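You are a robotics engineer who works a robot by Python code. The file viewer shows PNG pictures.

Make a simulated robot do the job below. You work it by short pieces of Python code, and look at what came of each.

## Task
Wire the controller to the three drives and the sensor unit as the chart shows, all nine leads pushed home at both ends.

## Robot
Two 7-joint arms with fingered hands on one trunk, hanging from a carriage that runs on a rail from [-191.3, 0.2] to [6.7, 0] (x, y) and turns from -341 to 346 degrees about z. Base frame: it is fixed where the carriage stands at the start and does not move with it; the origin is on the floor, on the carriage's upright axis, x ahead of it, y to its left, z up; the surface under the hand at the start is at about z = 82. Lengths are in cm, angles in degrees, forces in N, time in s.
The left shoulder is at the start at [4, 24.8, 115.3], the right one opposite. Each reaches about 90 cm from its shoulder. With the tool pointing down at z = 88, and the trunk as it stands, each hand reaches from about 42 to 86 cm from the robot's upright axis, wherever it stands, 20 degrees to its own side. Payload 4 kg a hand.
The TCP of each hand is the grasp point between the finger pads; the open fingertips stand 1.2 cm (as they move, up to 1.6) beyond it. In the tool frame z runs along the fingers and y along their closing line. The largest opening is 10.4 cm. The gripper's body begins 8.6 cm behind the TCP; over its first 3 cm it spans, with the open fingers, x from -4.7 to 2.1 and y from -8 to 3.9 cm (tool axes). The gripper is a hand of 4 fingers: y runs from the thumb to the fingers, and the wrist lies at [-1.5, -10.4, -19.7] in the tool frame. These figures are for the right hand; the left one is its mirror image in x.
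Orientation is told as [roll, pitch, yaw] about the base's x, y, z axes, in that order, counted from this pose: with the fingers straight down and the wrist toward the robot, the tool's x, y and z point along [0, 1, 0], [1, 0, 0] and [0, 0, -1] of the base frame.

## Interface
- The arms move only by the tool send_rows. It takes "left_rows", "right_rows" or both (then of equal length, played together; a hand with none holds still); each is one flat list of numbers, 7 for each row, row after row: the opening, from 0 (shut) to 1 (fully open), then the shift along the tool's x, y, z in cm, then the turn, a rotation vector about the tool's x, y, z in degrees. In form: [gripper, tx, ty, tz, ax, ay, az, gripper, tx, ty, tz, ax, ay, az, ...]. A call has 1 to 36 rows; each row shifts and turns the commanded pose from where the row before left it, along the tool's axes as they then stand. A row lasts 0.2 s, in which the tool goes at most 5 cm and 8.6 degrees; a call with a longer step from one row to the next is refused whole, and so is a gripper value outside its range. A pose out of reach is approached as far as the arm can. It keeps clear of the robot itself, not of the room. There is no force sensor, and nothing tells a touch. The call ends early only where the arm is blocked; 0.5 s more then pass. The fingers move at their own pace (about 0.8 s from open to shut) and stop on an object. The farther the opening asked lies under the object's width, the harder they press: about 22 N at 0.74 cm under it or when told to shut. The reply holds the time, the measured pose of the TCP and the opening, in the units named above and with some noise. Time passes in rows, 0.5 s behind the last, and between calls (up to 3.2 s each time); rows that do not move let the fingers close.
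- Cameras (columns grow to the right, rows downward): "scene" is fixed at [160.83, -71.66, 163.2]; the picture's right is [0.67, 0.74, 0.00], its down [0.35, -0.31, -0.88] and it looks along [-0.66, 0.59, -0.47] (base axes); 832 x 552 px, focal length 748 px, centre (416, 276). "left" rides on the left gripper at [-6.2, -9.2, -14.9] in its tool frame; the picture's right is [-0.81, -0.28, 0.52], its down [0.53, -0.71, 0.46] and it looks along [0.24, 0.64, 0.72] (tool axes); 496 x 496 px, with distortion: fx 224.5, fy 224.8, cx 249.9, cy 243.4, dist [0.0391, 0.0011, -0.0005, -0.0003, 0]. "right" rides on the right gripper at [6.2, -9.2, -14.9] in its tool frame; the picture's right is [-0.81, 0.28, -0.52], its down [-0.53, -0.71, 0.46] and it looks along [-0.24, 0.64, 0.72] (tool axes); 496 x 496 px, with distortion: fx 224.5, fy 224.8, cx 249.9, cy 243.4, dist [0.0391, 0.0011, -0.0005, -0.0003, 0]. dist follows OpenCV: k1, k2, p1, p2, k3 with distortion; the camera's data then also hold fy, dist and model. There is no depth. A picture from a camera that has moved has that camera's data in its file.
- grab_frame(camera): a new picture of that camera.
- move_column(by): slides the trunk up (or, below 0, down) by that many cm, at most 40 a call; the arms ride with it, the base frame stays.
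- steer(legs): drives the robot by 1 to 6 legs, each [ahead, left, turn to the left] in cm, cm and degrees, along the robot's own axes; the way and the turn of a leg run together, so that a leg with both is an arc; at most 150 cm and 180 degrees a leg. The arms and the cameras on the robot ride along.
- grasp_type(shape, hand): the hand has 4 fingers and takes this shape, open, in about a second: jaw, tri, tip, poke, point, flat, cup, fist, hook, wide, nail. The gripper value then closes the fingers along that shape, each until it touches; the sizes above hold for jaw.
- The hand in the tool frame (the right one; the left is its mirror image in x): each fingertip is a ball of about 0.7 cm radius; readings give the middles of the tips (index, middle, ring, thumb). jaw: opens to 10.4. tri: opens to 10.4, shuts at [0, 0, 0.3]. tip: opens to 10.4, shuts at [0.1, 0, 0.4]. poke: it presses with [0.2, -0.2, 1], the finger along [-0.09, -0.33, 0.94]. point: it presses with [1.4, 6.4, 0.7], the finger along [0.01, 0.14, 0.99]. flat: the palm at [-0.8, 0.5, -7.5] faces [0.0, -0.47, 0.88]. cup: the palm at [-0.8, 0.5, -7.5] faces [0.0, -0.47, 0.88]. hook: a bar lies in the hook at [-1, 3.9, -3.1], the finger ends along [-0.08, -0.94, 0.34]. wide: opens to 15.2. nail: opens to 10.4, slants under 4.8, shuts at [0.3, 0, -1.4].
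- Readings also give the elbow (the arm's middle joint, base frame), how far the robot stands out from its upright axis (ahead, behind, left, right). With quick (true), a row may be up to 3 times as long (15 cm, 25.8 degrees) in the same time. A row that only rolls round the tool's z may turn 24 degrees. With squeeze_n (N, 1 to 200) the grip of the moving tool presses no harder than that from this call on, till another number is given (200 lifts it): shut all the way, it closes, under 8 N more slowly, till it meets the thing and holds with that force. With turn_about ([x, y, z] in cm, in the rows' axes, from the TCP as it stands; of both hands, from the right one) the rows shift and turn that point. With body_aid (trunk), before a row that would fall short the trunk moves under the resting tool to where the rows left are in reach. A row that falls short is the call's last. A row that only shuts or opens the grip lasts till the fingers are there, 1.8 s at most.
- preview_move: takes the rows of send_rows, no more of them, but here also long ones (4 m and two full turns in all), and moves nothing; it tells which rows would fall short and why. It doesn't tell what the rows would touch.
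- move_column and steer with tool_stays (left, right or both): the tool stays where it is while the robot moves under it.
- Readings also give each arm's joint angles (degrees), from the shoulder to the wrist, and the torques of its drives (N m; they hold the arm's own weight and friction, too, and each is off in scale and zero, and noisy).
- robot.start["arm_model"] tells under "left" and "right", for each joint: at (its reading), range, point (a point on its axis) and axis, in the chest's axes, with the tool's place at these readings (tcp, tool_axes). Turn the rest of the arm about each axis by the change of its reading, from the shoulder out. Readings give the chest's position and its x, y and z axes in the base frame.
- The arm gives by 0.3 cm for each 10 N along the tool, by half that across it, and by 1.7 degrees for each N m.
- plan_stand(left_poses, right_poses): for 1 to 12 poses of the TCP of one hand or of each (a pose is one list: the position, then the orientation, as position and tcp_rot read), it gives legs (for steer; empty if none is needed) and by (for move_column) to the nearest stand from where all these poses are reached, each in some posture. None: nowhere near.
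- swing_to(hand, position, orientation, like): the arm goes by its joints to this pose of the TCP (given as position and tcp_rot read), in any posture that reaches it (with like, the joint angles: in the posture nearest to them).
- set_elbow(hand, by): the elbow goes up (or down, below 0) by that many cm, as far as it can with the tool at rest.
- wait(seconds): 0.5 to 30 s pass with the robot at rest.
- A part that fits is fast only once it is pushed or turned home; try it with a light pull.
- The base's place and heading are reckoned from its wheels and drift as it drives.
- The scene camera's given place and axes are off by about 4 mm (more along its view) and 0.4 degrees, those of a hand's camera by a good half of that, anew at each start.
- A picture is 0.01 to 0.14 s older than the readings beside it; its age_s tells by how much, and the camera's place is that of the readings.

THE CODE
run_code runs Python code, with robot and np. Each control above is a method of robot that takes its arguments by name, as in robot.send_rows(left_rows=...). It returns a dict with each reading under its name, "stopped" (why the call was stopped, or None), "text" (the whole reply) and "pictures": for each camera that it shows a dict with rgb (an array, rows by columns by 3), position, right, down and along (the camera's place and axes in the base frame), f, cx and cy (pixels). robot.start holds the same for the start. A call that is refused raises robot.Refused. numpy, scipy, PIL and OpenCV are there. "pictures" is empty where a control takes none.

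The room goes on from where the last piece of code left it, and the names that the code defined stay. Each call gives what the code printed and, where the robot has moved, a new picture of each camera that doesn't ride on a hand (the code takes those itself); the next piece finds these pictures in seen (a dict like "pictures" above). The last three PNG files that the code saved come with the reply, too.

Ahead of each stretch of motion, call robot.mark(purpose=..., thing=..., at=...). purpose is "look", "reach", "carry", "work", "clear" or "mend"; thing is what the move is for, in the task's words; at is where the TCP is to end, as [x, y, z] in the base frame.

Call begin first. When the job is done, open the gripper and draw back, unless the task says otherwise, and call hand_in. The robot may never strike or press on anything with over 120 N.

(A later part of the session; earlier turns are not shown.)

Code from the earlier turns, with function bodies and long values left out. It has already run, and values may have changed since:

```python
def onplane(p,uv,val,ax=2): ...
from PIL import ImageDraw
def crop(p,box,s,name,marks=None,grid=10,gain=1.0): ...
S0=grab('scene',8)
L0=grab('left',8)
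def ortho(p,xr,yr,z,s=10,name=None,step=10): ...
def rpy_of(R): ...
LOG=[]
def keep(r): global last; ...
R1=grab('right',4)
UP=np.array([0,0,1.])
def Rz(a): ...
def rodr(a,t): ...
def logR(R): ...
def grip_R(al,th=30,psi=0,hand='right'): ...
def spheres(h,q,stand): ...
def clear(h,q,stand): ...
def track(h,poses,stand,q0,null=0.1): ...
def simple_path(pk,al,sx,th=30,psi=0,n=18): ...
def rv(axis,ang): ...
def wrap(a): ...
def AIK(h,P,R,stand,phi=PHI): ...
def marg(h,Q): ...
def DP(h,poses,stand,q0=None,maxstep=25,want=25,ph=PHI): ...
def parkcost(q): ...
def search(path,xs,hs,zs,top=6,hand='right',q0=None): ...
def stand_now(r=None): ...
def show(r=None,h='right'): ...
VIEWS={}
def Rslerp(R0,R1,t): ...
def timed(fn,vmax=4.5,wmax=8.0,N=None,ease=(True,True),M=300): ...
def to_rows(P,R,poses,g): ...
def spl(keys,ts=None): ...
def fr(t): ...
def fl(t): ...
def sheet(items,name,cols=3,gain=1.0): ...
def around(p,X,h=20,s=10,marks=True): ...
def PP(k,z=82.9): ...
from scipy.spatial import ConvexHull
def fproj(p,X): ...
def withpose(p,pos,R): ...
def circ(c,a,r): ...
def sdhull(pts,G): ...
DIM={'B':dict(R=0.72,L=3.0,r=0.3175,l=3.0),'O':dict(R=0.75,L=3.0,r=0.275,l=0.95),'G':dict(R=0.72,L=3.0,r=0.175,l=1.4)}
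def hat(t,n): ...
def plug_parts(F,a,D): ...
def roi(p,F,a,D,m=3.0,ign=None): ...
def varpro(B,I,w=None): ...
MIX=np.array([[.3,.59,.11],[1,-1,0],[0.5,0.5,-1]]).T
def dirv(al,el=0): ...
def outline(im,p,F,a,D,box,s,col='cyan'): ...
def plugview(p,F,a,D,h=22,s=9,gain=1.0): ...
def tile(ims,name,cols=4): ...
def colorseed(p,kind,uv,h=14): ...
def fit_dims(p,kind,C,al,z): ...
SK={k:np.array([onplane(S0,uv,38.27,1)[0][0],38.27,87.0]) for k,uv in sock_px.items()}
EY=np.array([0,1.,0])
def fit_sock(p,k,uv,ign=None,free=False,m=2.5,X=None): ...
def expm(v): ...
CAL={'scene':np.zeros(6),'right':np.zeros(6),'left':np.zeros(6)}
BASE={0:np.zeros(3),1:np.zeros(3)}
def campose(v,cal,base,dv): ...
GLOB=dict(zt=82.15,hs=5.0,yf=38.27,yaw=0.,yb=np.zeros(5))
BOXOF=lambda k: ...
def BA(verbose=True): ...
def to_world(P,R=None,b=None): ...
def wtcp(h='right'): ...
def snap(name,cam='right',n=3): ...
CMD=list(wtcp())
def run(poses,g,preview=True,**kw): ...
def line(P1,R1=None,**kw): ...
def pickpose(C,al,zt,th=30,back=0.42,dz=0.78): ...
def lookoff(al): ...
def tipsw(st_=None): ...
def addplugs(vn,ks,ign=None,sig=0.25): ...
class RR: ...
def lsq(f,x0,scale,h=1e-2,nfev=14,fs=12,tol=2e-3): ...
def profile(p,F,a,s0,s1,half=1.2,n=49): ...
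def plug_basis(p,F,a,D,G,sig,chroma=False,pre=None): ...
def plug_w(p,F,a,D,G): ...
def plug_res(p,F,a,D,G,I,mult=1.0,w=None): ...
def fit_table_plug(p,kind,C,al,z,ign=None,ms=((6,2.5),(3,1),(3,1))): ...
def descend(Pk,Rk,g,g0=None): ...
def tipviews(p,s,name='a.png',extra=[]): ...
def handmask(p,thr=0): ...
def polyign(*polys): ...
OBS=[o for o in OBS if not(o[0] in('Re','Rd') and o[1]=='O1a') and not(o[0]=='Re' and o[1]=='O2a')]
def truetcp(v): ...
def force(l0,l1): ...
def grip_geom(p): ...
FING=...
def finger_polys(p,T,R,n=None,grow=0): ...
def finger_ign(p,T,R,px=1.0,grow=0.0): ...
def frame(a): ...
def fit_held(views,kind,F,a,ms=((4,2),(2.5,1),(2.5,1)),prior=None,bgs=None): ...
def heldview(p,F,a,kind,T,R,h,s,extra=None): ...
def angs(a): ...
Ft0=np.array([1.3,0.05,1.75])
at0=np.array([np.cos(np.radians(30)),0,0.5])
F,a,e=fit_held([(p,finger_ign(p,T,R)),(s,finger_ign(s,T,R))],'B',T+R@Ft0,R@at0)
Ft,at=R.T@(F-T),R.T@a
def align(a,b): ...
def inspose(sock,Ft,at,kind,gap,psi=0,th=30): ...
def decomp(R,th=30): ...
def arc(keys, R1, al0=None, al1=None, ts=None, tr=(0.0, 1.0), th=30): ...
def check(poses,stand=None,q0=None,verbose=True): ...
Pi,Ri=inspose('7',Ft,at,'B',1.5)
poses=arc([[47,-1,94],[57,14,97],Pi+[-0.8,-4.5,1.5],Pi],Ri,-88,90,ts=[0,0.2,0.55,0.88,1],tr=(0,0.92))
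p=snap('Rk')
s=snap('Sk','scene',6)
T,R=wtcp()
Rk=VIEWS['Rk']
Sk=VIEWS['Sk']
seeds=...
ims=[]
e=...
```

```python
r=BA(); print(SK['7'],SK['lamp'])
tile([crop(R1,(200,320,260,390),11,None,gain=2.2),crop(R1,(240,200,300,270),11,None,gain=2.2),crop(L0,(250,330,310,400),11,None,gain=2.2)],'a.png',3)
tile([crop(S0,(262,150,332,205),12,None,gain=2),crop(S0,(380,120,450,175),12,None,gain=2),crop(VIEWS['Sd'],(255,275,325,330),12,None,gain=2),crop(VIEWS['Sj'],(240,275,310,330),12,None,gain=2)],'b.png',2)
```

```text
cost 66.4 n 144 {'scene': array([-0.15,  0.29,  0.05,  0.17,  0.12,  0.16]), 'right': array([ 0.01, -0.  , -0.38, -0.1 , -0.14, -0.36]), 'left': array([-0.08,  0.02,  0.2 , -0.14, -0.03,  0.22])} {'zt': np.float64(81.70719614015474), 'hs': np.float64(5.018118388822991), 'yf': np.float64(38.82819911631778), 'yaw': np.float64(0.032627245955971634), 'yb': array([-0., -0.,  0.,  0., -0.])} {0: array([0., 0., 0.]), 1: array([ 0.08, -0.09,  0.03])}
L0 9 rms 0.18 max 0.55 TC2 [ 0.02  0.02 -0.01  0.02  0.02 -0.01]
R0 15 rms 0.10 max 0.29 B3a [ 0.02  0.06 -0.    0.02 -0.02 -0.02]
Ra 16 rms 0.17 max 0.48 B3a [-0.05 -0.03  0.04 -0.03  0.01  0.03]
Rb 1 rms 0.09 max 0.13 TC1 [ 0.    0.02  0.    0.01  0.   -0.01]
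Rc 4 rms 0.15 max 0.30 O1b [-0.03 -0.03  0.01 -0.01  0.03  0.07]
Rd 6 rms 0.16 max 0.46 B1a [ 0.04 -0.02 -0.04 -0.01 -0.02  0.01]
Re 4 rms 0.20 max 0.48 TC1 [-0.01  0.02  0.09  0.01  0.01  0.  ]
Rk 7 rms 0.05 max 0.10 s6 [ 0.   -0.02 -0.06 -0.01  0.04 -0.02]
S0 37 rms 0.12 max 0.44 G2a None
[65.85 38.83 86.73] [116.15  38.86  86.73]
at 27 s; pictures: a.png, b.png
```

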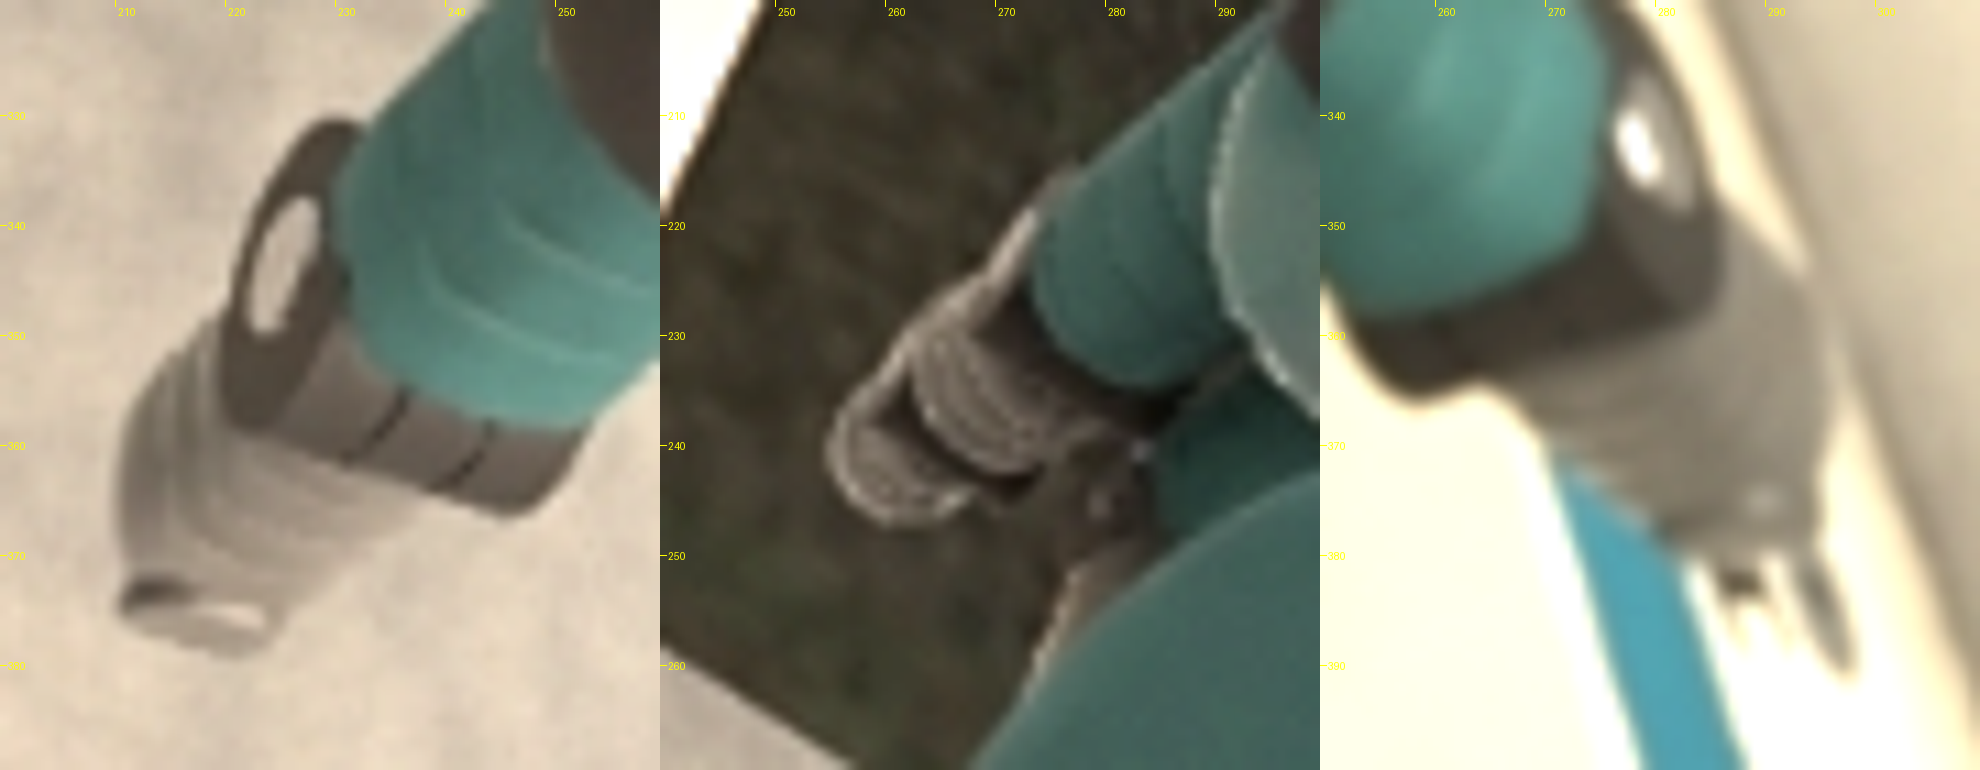

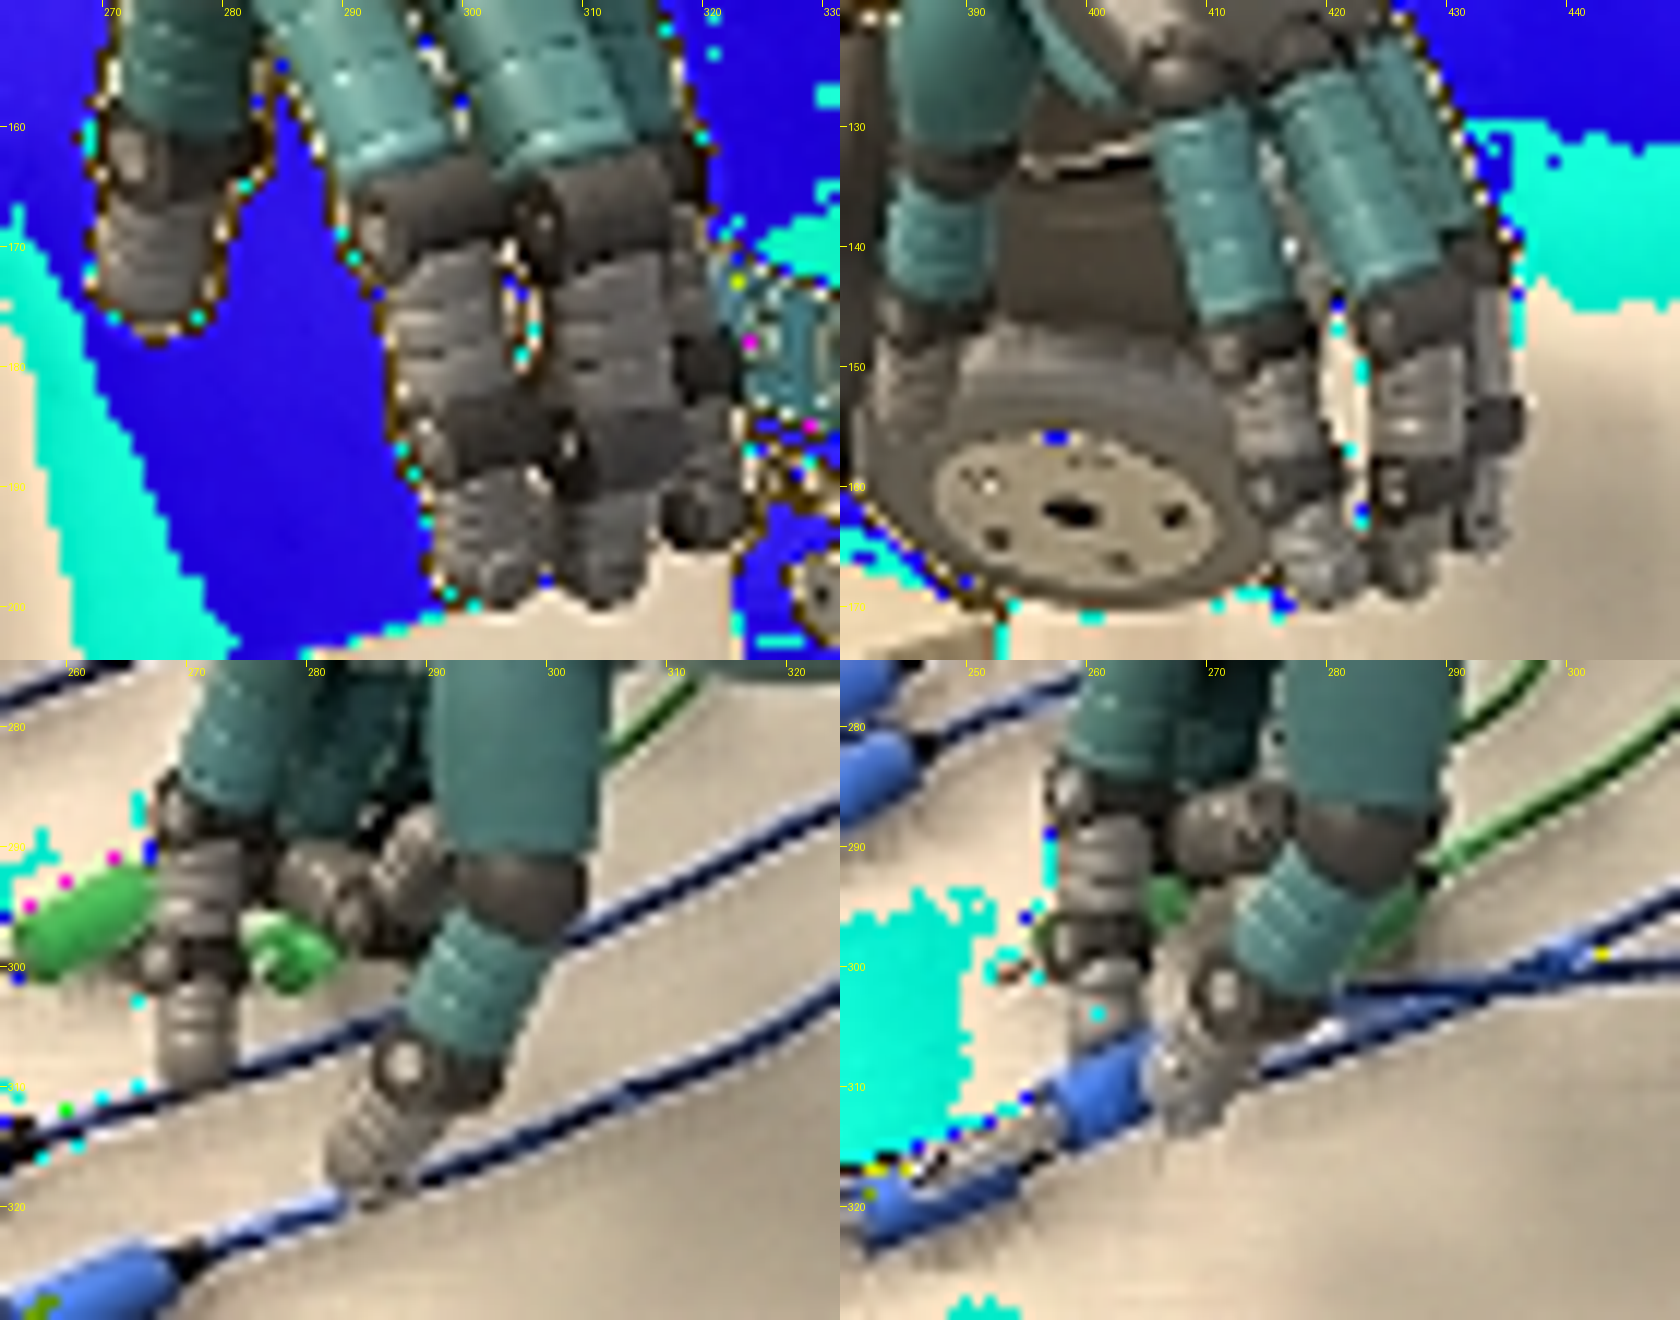

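```python
def scene_plug(s,kind,uv,al,z=None):
    z=GLOB['zt']+0.685 if z is None else z
    return fit_table_plug(s,kind,onplane(s,uv,z)[0],al,z,ms=((4,2),(3,1)))
def refresh(v): return withpose(v,*campose(v,CAL[v['cam']],BASE[v['base']],np.zeros(6)))
Sk=refresh(Sk)
C,al,e=scene_plug(Sk,'B',(428,320),45); print(C,al,e)
def pickpose(C,al,th=30,back=0.42,psi=-5,dz=0.0):
    # dz: height of the tips over the table
    R=grip_R(al,th,psi); pin=np.r_[C[:2],GLOB['zt']+0.80+dz]-dirv(al)*back; return pin-R@np.array([0.05,-0.08,0.68]),R
Pk,Rk_=pickpose(C,al); print(Pk)
PLK=Pk+lookoff(al)
poses=arc([CMD[0]+[-0.5,-4,1.5],PLK+UP*1.5+[0.5,3,0],PLK],Rk_)
check(poses)
robot.mark(purpose='mend',thing='dropped blue plug',at=[float(v) for v in Pk])
run(poses,0.21); show()
p=snap('Rl'); s=snap('Sl','scene')
crop(p,(120,180,340,400),5,'a.png',grid=20,marks=fproj(p,C),gain=1.3)
```

```text
[63.49 19.74 82.39] 33.23880210109478 4.882359398588661
[62.88 19.2  83.06]
n 8 cost 170 margin 22 clear arm/hand/trunk [14.05  4.96 15.28] other arm 26.9 end q [  81.   15. -120.   89. -131.   88.    8.]
t 28.7 cmd [59.55 18.81 86.66] err [-0.06  0.04  0.3 ] [ 0.03 -0.22 -0.03] w 2.05 q [77.9, 16.1, -116.4, 88.9, -134.0, 90.5, 5.7] chest [6.44, 0.06, 129.75]
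t 28.7 stop None P [59.42, 18.91, 86.96] rpy [30.2, 4.9, -56.8] w 2.05 
 q [77.9, 16.1, -116.4, 88.9, -134.0, 90.5, 5.7] elbow [52.62, -9.42, 121.87] base [6.6, 0.06, 30.3] chest [6.44, 0.06, 129.75] 
 tips [-0.03, 1.75, 0.35] [-0.04, -1.89, 0.34] tq [15.17, -0.81, 6.85, -0.52, -0.38, 0.51, 0.01]
at 29 s; pictures: scene, a.png
```

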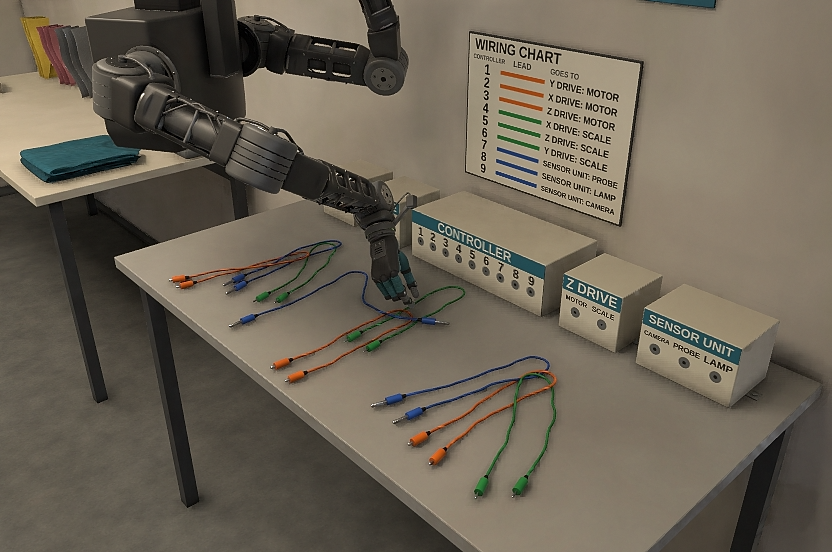

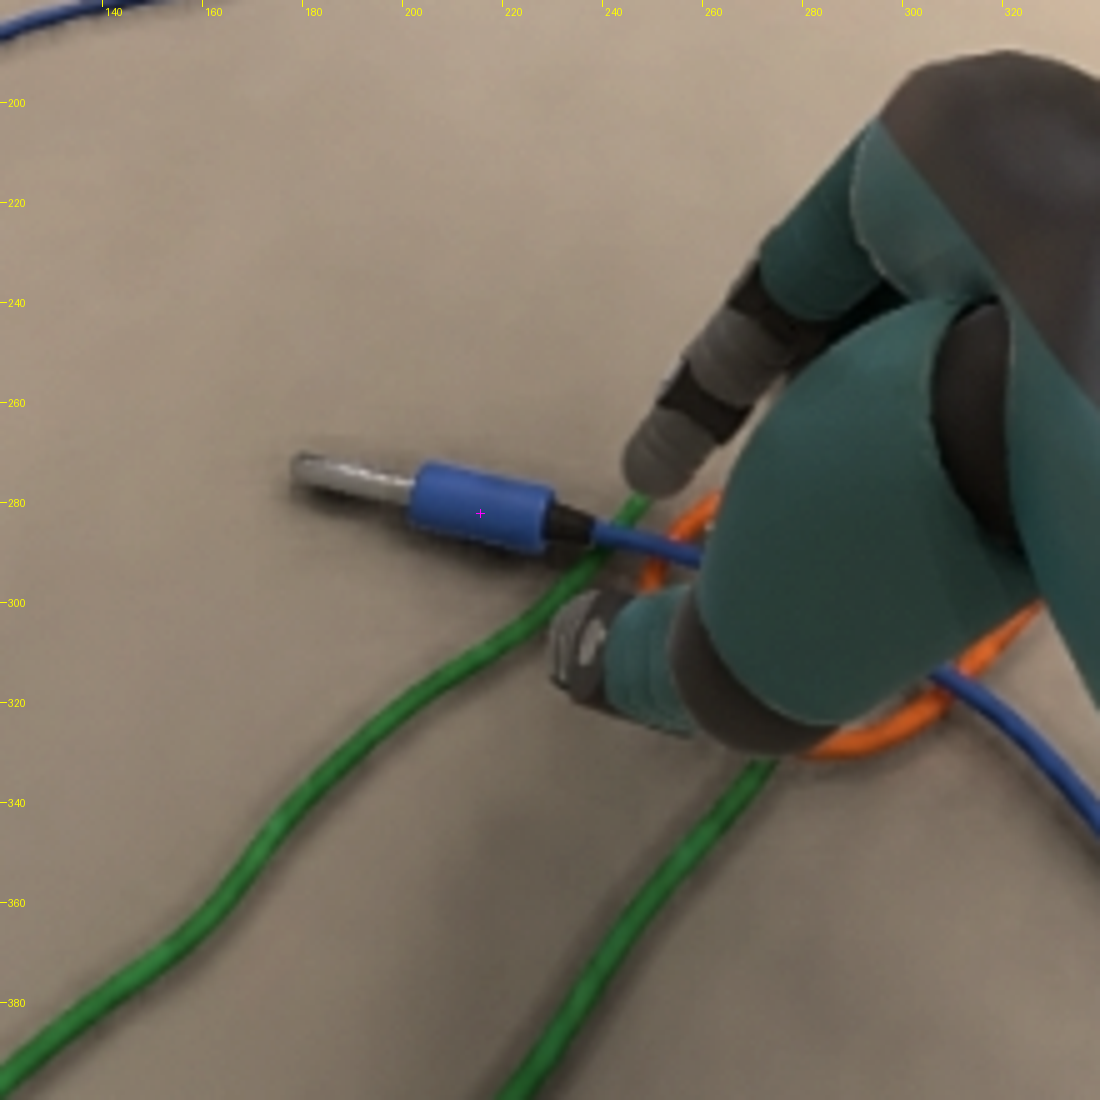

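```python
def hand_plug(p,kind,C,al):
    T,R=wtcp(); 
    return fit_table_plug(p,kind,C,al,GLOB['zt']+0.685,None,ms=((6,2.5),(3,1),(3,1)))
def landing(p,C,al,Pk,Rk,gap,name='a.png',h=6,s=60):
    xr=(C[0]-h,C[0]+h); yr=(C[1]-h,C[1]+h); im=ortho(p,xr,yr,GLOB['zt']+0.25,s,None,2); d=ImageDraw.Draw(im)
    for y,r in ((gap/2+0.7-0.08,0.72),(-gap/2-0.8-0.08,0.85)):
        c=Pk+Rk@np.array([0.05,y,0.68]); u,v=(c[0]-xr[0])*s,(yr[1]-c[1])*s; d.ellipse([u-r*s,v-r*s,u+r*s,v+r*s],outline='red')
    a=dirv(al); n=np.cross(a,UP); q=[C+a*i*1.375+n*j*0.685 for i,j in((1,1),(1,-1),(-1,-1),(-1,1),(1,1))]
    d.line([((t[0]-xr[0])*s,(yr[1]-t[1])*s) for t in q],fill='cyan')
    tile([im,plugview(p,C+a*1.375,a,DIM[KIND],40,9,gain=1.3)],name,2)
KIND='B'
C,al,e=hand_plug(p,'B',C,al); print(C,al,e)
Pk,Rk_=pickpose(C,al,back=0.2); landing(p,C,al,Pk,Rk_,2.1)
```

```text
[63.56 19.61 82.39] 36.49847664285471 3.241823463831305
at 29 s; pictures: a.png
```

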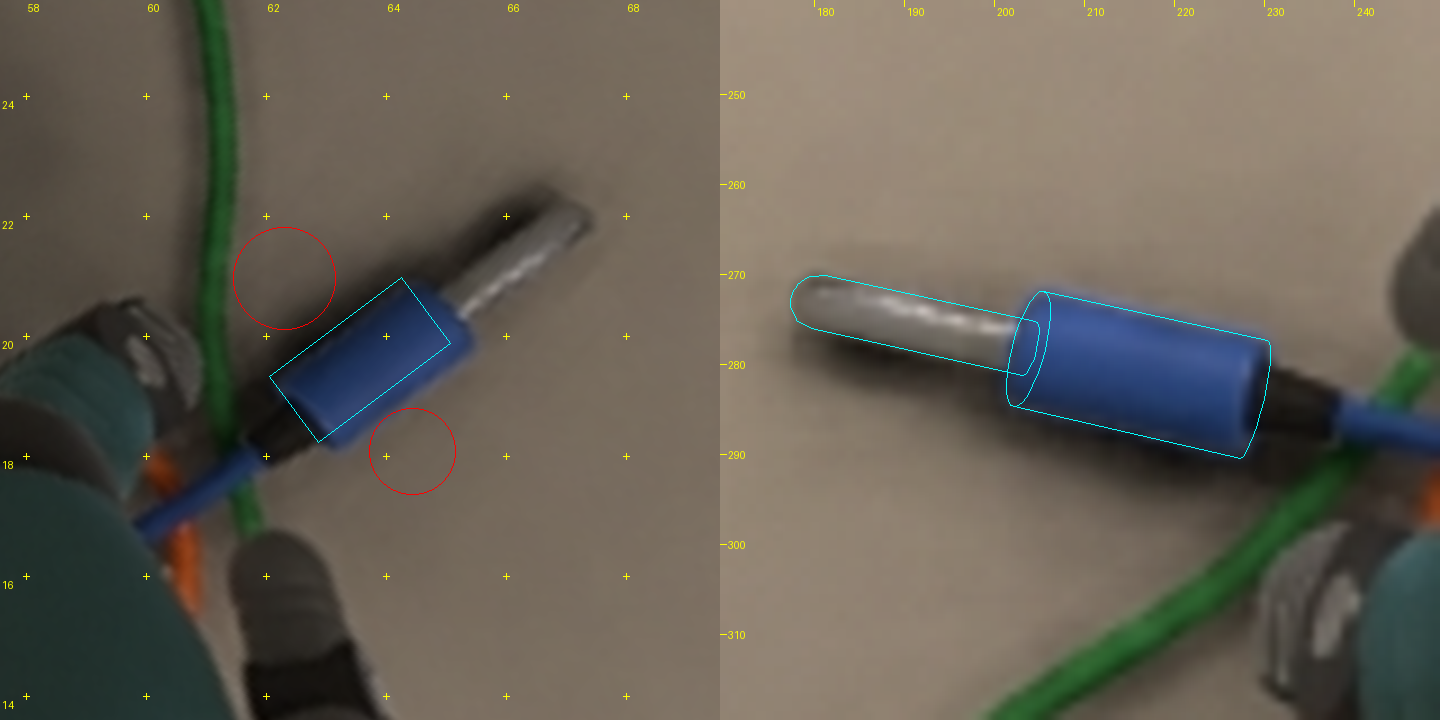

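```python
F,a,e=fit_held([(p,None),(s,None)],'B',C+dirv(al)*1.375,dirv(al),ms=((2.5,1),(2.5,1))); print(F-a*1.375,angs(a),e)
ref=last; T,R=wtcp(); err=T-CMD[0]
Pk,Rk_=pickpose(C,al,back=0.25,dz=-0.12); Pc=Pk-err*[1,1,0.6]
robot.mark(purpose='reach',thing='blue lead',at=[float(v) for v in Pk])
run(descend(Pc,Rk_,0.21),0.21); show(); print(force(ref,last))
p=snap('Rm'); s=snap('Sm','scene'); tipviews(p,s)
```

```text
[63.52 19.63 82.47] [35.94 -0.93] 3.5551392320786657
t 30.0 cmd [63.19 19.09 82.76] err [0.15 0.03 0.44] [-0.28 -0.46 -0.09] w 2.15 q [75.2, 15.0, -118.5, 79.7, -137.0, 82.3, 0.7] chest [6.48, 0.02, 129.77]
t 30.0 stop None P [63.27, 19.18, 83.2] rpy [30.2, 4.5, -53.6] w 2.15 
 q [75.2, 15.0, -118.5, 79.7, -137.0, 82.3, 0.7] elbow [51.81, -9.04, 120.26] base [6.6, 0.06, 30.3] chest [6.48, 0.02, 129.77] 
 tips [0.18, 1.5, 0.22] [-0.04, -1.89, 0.34] tq [10.75, -1.99, 4.13, -0.23, 0.18, -1.17, -0.15]
(array([-2.61, -4.57, 13.13]), array([ 0.64, -0.47, -0.78,  0.29, -0.09, -0.01,  0.07]))
at 30 s; pictures: scene, a.png
```

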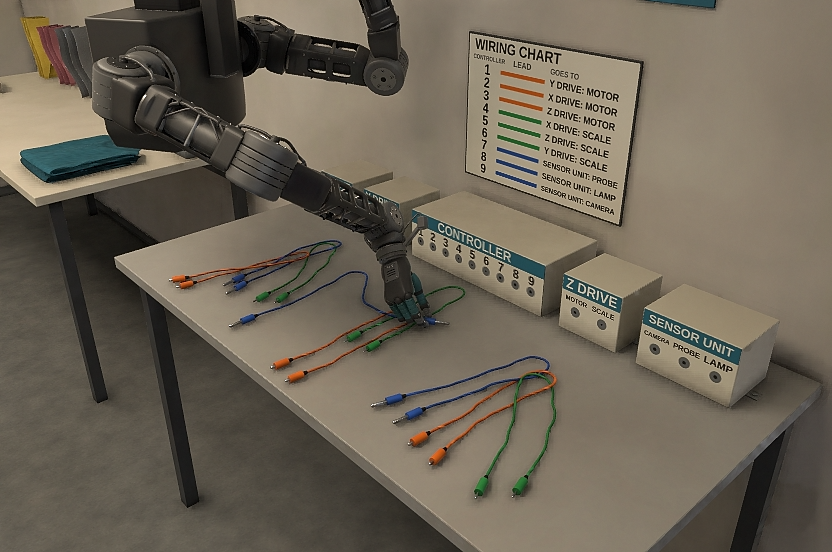

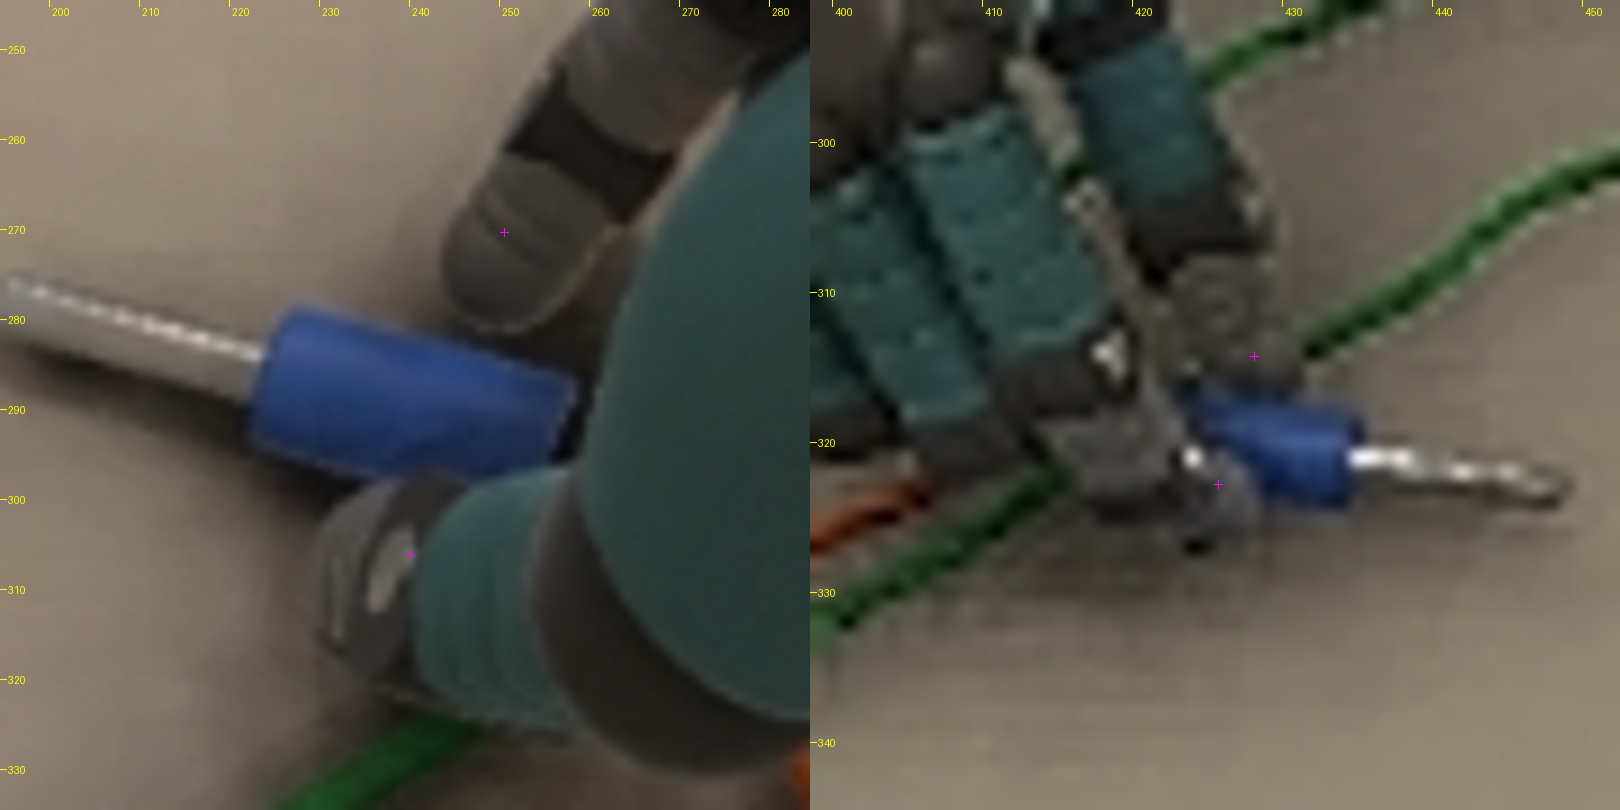

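```python
Pn,Rn=pickpose(C,al,back=0.25,dz=-0.2,psi=-1.0); Pn=Pn+(Pc-Pk)
robot.mark(purpose='reach',thing='blue lead',at=[float(v) for v in Pn])
run([(Pn,Rn),(Pn,Rn)],[0.21,0.0],squeeze_n=12); show(); print(force(ref,last))
p=snap('Rn'); s=snap('Sn','scene'); tipviews(p,s)
```

```text
t 31.1 cmd [63.17 19.12 82.69] err [-0.06  0.24  0.51] [ 0.16 -0.38  0.12] w 0.81 q [75.0, 12.7, -119.6, 77.9, -137.3, 84.9, 0.1] chest [6.49, 0.07, 129.74]
t 31.1 stop None P [63.03, 19.42, 83.2] rpy [30.4, 0.9, -53.4] w 0.81 
 q [75.0, 12.7, -119.6, 77.9, -137.3, 84.9, 0.1] elbow [50.99, -7.76, 120.22] base [6.61, 0.06, 30.3] chest [6.49, 0.07, 129.74] 
 tips [0.06, 1.04, 0.41] [0.06, -1.14, 0.32] tq [10.2, -0.38, 3.28, -0.55, 0.44, -0.72, -0.19]
(array([-3.03, -1.67, 13.08]), array([ 0.58, -0.49, -0.84,  0.34, -0.12, -0.  ,  0.04]))
at 31 s; pictures: scene, a.png
```

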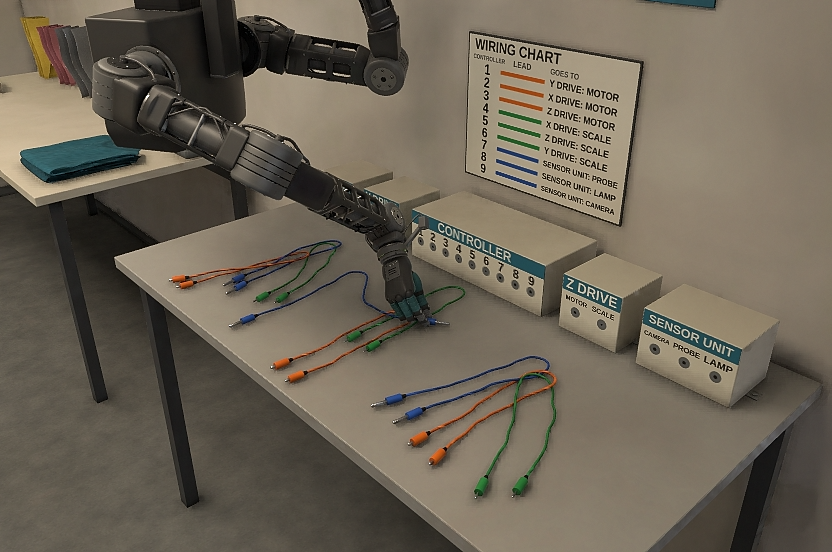

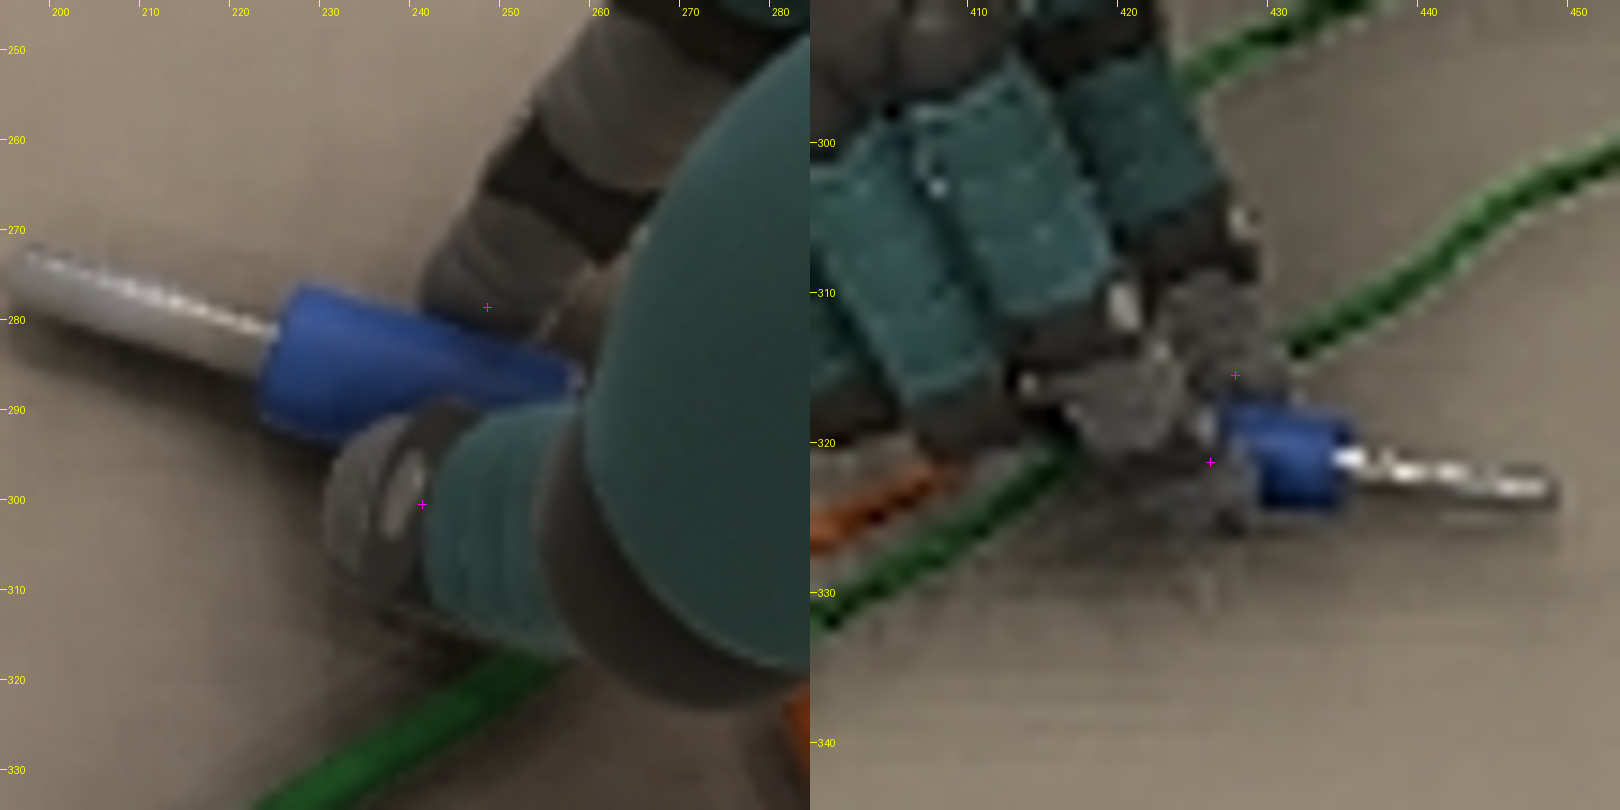

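```python
robot.mark(purpose='carry',thing='blue lead to controller 7',at=[65.8,33.5,87.9])
P0=CMD[0].copy()
run([(P0+UP*0.8,CMD[1]),(P0+UP*1.8,CMD[1]),(P0+UP*3.5,CMD[1]),(P0+UP*5.2+[0,0.8,0],CMD[1])],0.0); show()
p=snap('Ro'); s=snap('So','scene',6); T,R=wtcp()
F,a,e=fit_held([(p,finger_ign(p,T,R)),(s,finger_ign(s,T,R))],'B',T+R@np.array([1.35,0.05,1.6]),R@at0)
Ft,at=R.T@(F-T),R.T@a; print(F,angs(a),e,Ft,at,'pinch',Ft-at*Ft[0]/at[0])
im=[heldview(p,F,a,'B',T,R,45,9),heldview(s,F,a,'B',T,R,27,15)]
keep(robot.wait(seconds=1.0)); show()
p2=snap('Ro2'); im+=[heldview(p2,F,a,'B',T,R,45,9)]
d=np.clip(128+3*(p2['flt']-p['flt']),0,255).astype(np.uint8); im+=[crop(d,(180,240,270,330),9,None)]
tile(im,'a.png',2)
```

```text
t 32.4 cmd [63.17 19.92 87.89] err [-0.04  0.2   0.15] [-0.02 -0.14  0.13] w 0.84 q [79.6, 14.4, -117.4, 83.2, -134.5, 88.6, -1.7] chest [6.44, 0.05, 129.74]
t 32.4 stop None P [63.06, 20.18, 88.04] rpy [30.1, 0.9, -53.4] w 0.84 
 q [79.6, 14.4, -117.4, 83.2, -134.5, 88.6, -1.7] elbow [52.15, -8.34, 122.63] base [6.61, 0.06, 30.3] chest [6.44, 0.05, 129.74] 
 tips [0.06, 1.15, 0.36] [0.06, -1.14, 0.32] tq [16.98, 0.06, 6.47, -0.88, -0.61, 0.54, 0.08]
[64.77 21.22 87.26] [38.78  3.07] 3.972706740875872 [1.32 0.11 1.66] [ 0.89 -0.04  0.45] pinch [0.   0.16 0.99]
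t 33.4 stop None P [63.06, 20.17, 88.01] rpy [30.1, 0.9, -53.4] w 0.85 
 q [79.6, 14.4, -117.4, 83.2, -134.5, 88.6, -1.6] elbow [52.16, -8.39, 122.71] base [6.6, 0.06, 30.3] chest [6.44, 0.05, 129.75] 
 tips [0.06, 1.15, 0.36] [0.06, -1.14, 0.32] tq [15.78, -0.28, 6.13, -1.33, -0.58, 0.45, 0.08]
at 33 s; pictures: scene, a.png
```

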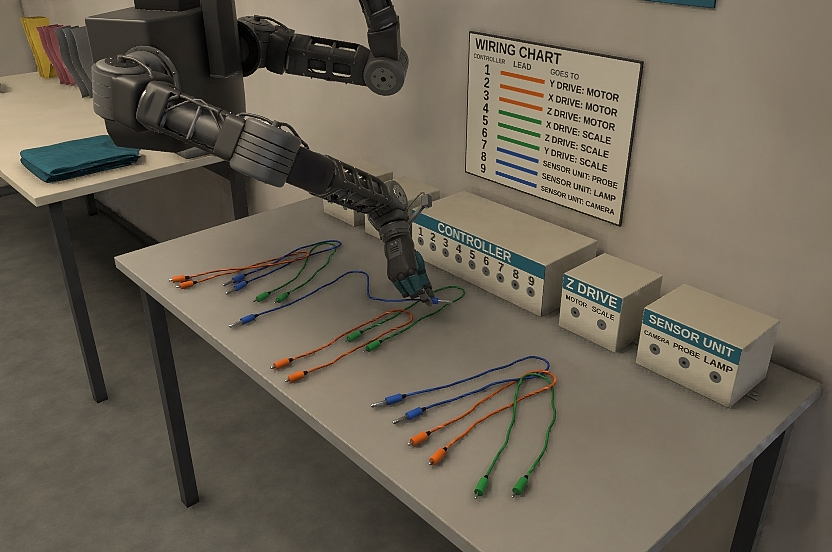

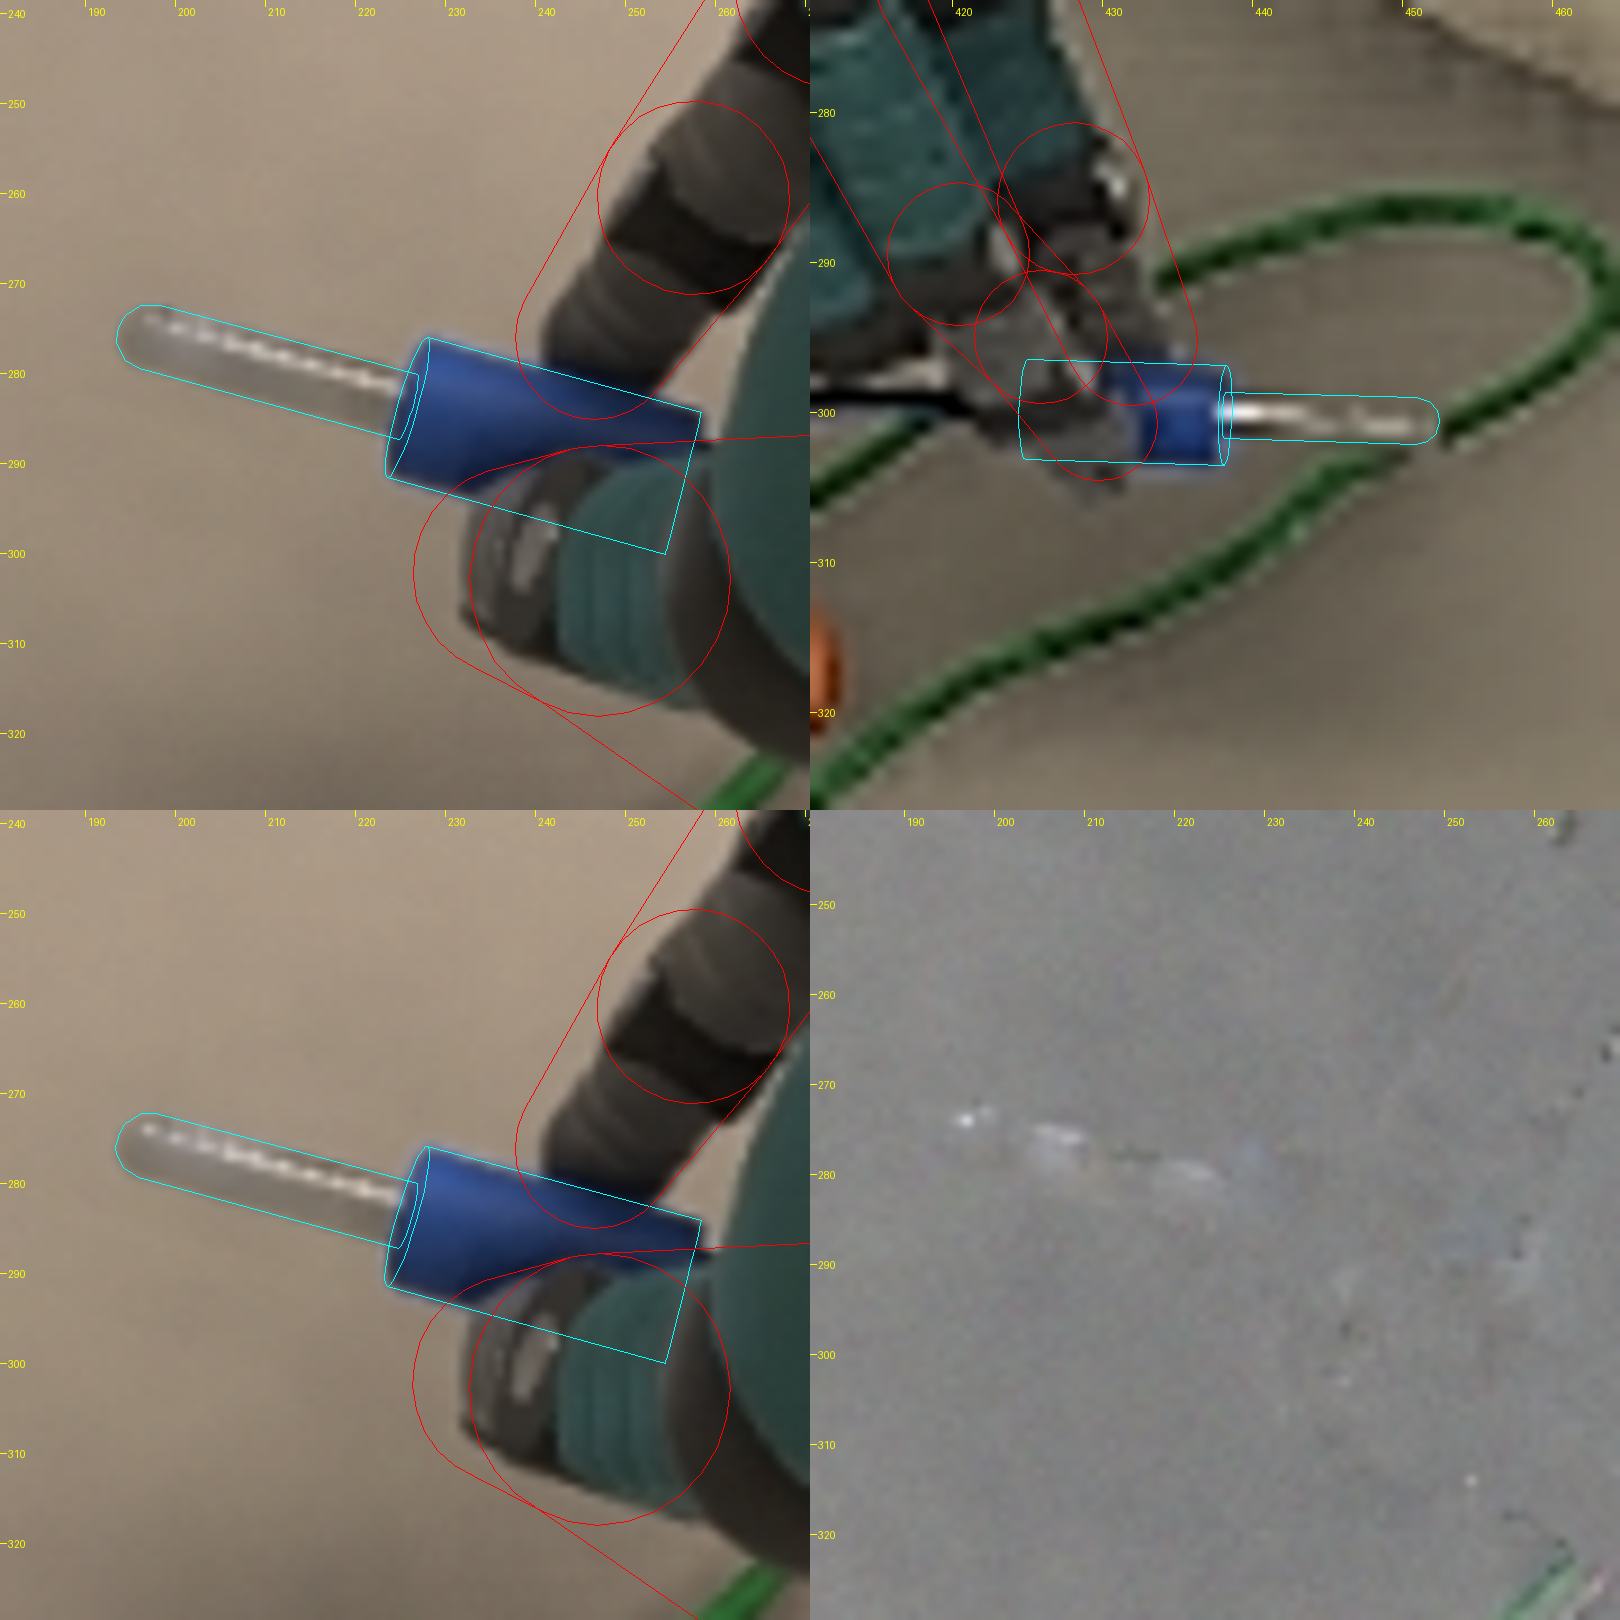

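```python
ERR=np.array([-0.06,0.08,0.12])
Pi,Ri=inspose('7',Ft,at,'B',1.5); Pi=Pi-ERR
poses=arc([Pi+[-0.6,-4,0.8],Pi],Ri,36,90,tr=(0,0.9))
check(poses); run(poses,0.0); show()
def insview(tag,sock,kind):
    global p,s
    p=snap('R'+tag); s=snap('S'+tag,'scene',6); T,R=wtcp()
    tile([heldview(p,T+R@Ft,R@at,kind,T,R,55,8,fproj(p,SK[sock])),heldview(s,T+R@Ft,R@at,kind,T,R,22,20,fproj(s,SK[sock]))],'b.png',2)
insview('p','7','B')
```

```text
n 8 cost 156 margin 21 clear arm/hand/trunk [13.41  6.21 15.06] other arm 28.7 end q [  83.   11. -124.   71. -142.   47.  -40.]
t 35.5 cmd [65.72 32.37 87.48] err [-0.15  0.09 -0.  ] [ 0.13 -0.15  0.03] w 0.93 q [81.5, 11.7, -120.6, 70.5, -143.8, 48.0, -41.7] chest [6.45, 0.05, 129.73]
t 35.5 stop None P [65.51, 32.52, 87.48] rpy [27.2, -0.2, -2.2] w 0.93 
 q [81.5, 11.7, -120.6, 70.5, -143.8, 48.0, -41.7] elbow [51.71, -7.01, 123.49] base [6.61, 0.06, 30.3] chest [6.45, 0.05, 129.73] 
 tips [0.06, 1.15, 0.36] [0.16, -1.19, 0.35] tq [17.83, 0.16, 5.65, -1.88, -0.65, 0.09, 0.09]
at 36 s; pictures: scene, b.png
```

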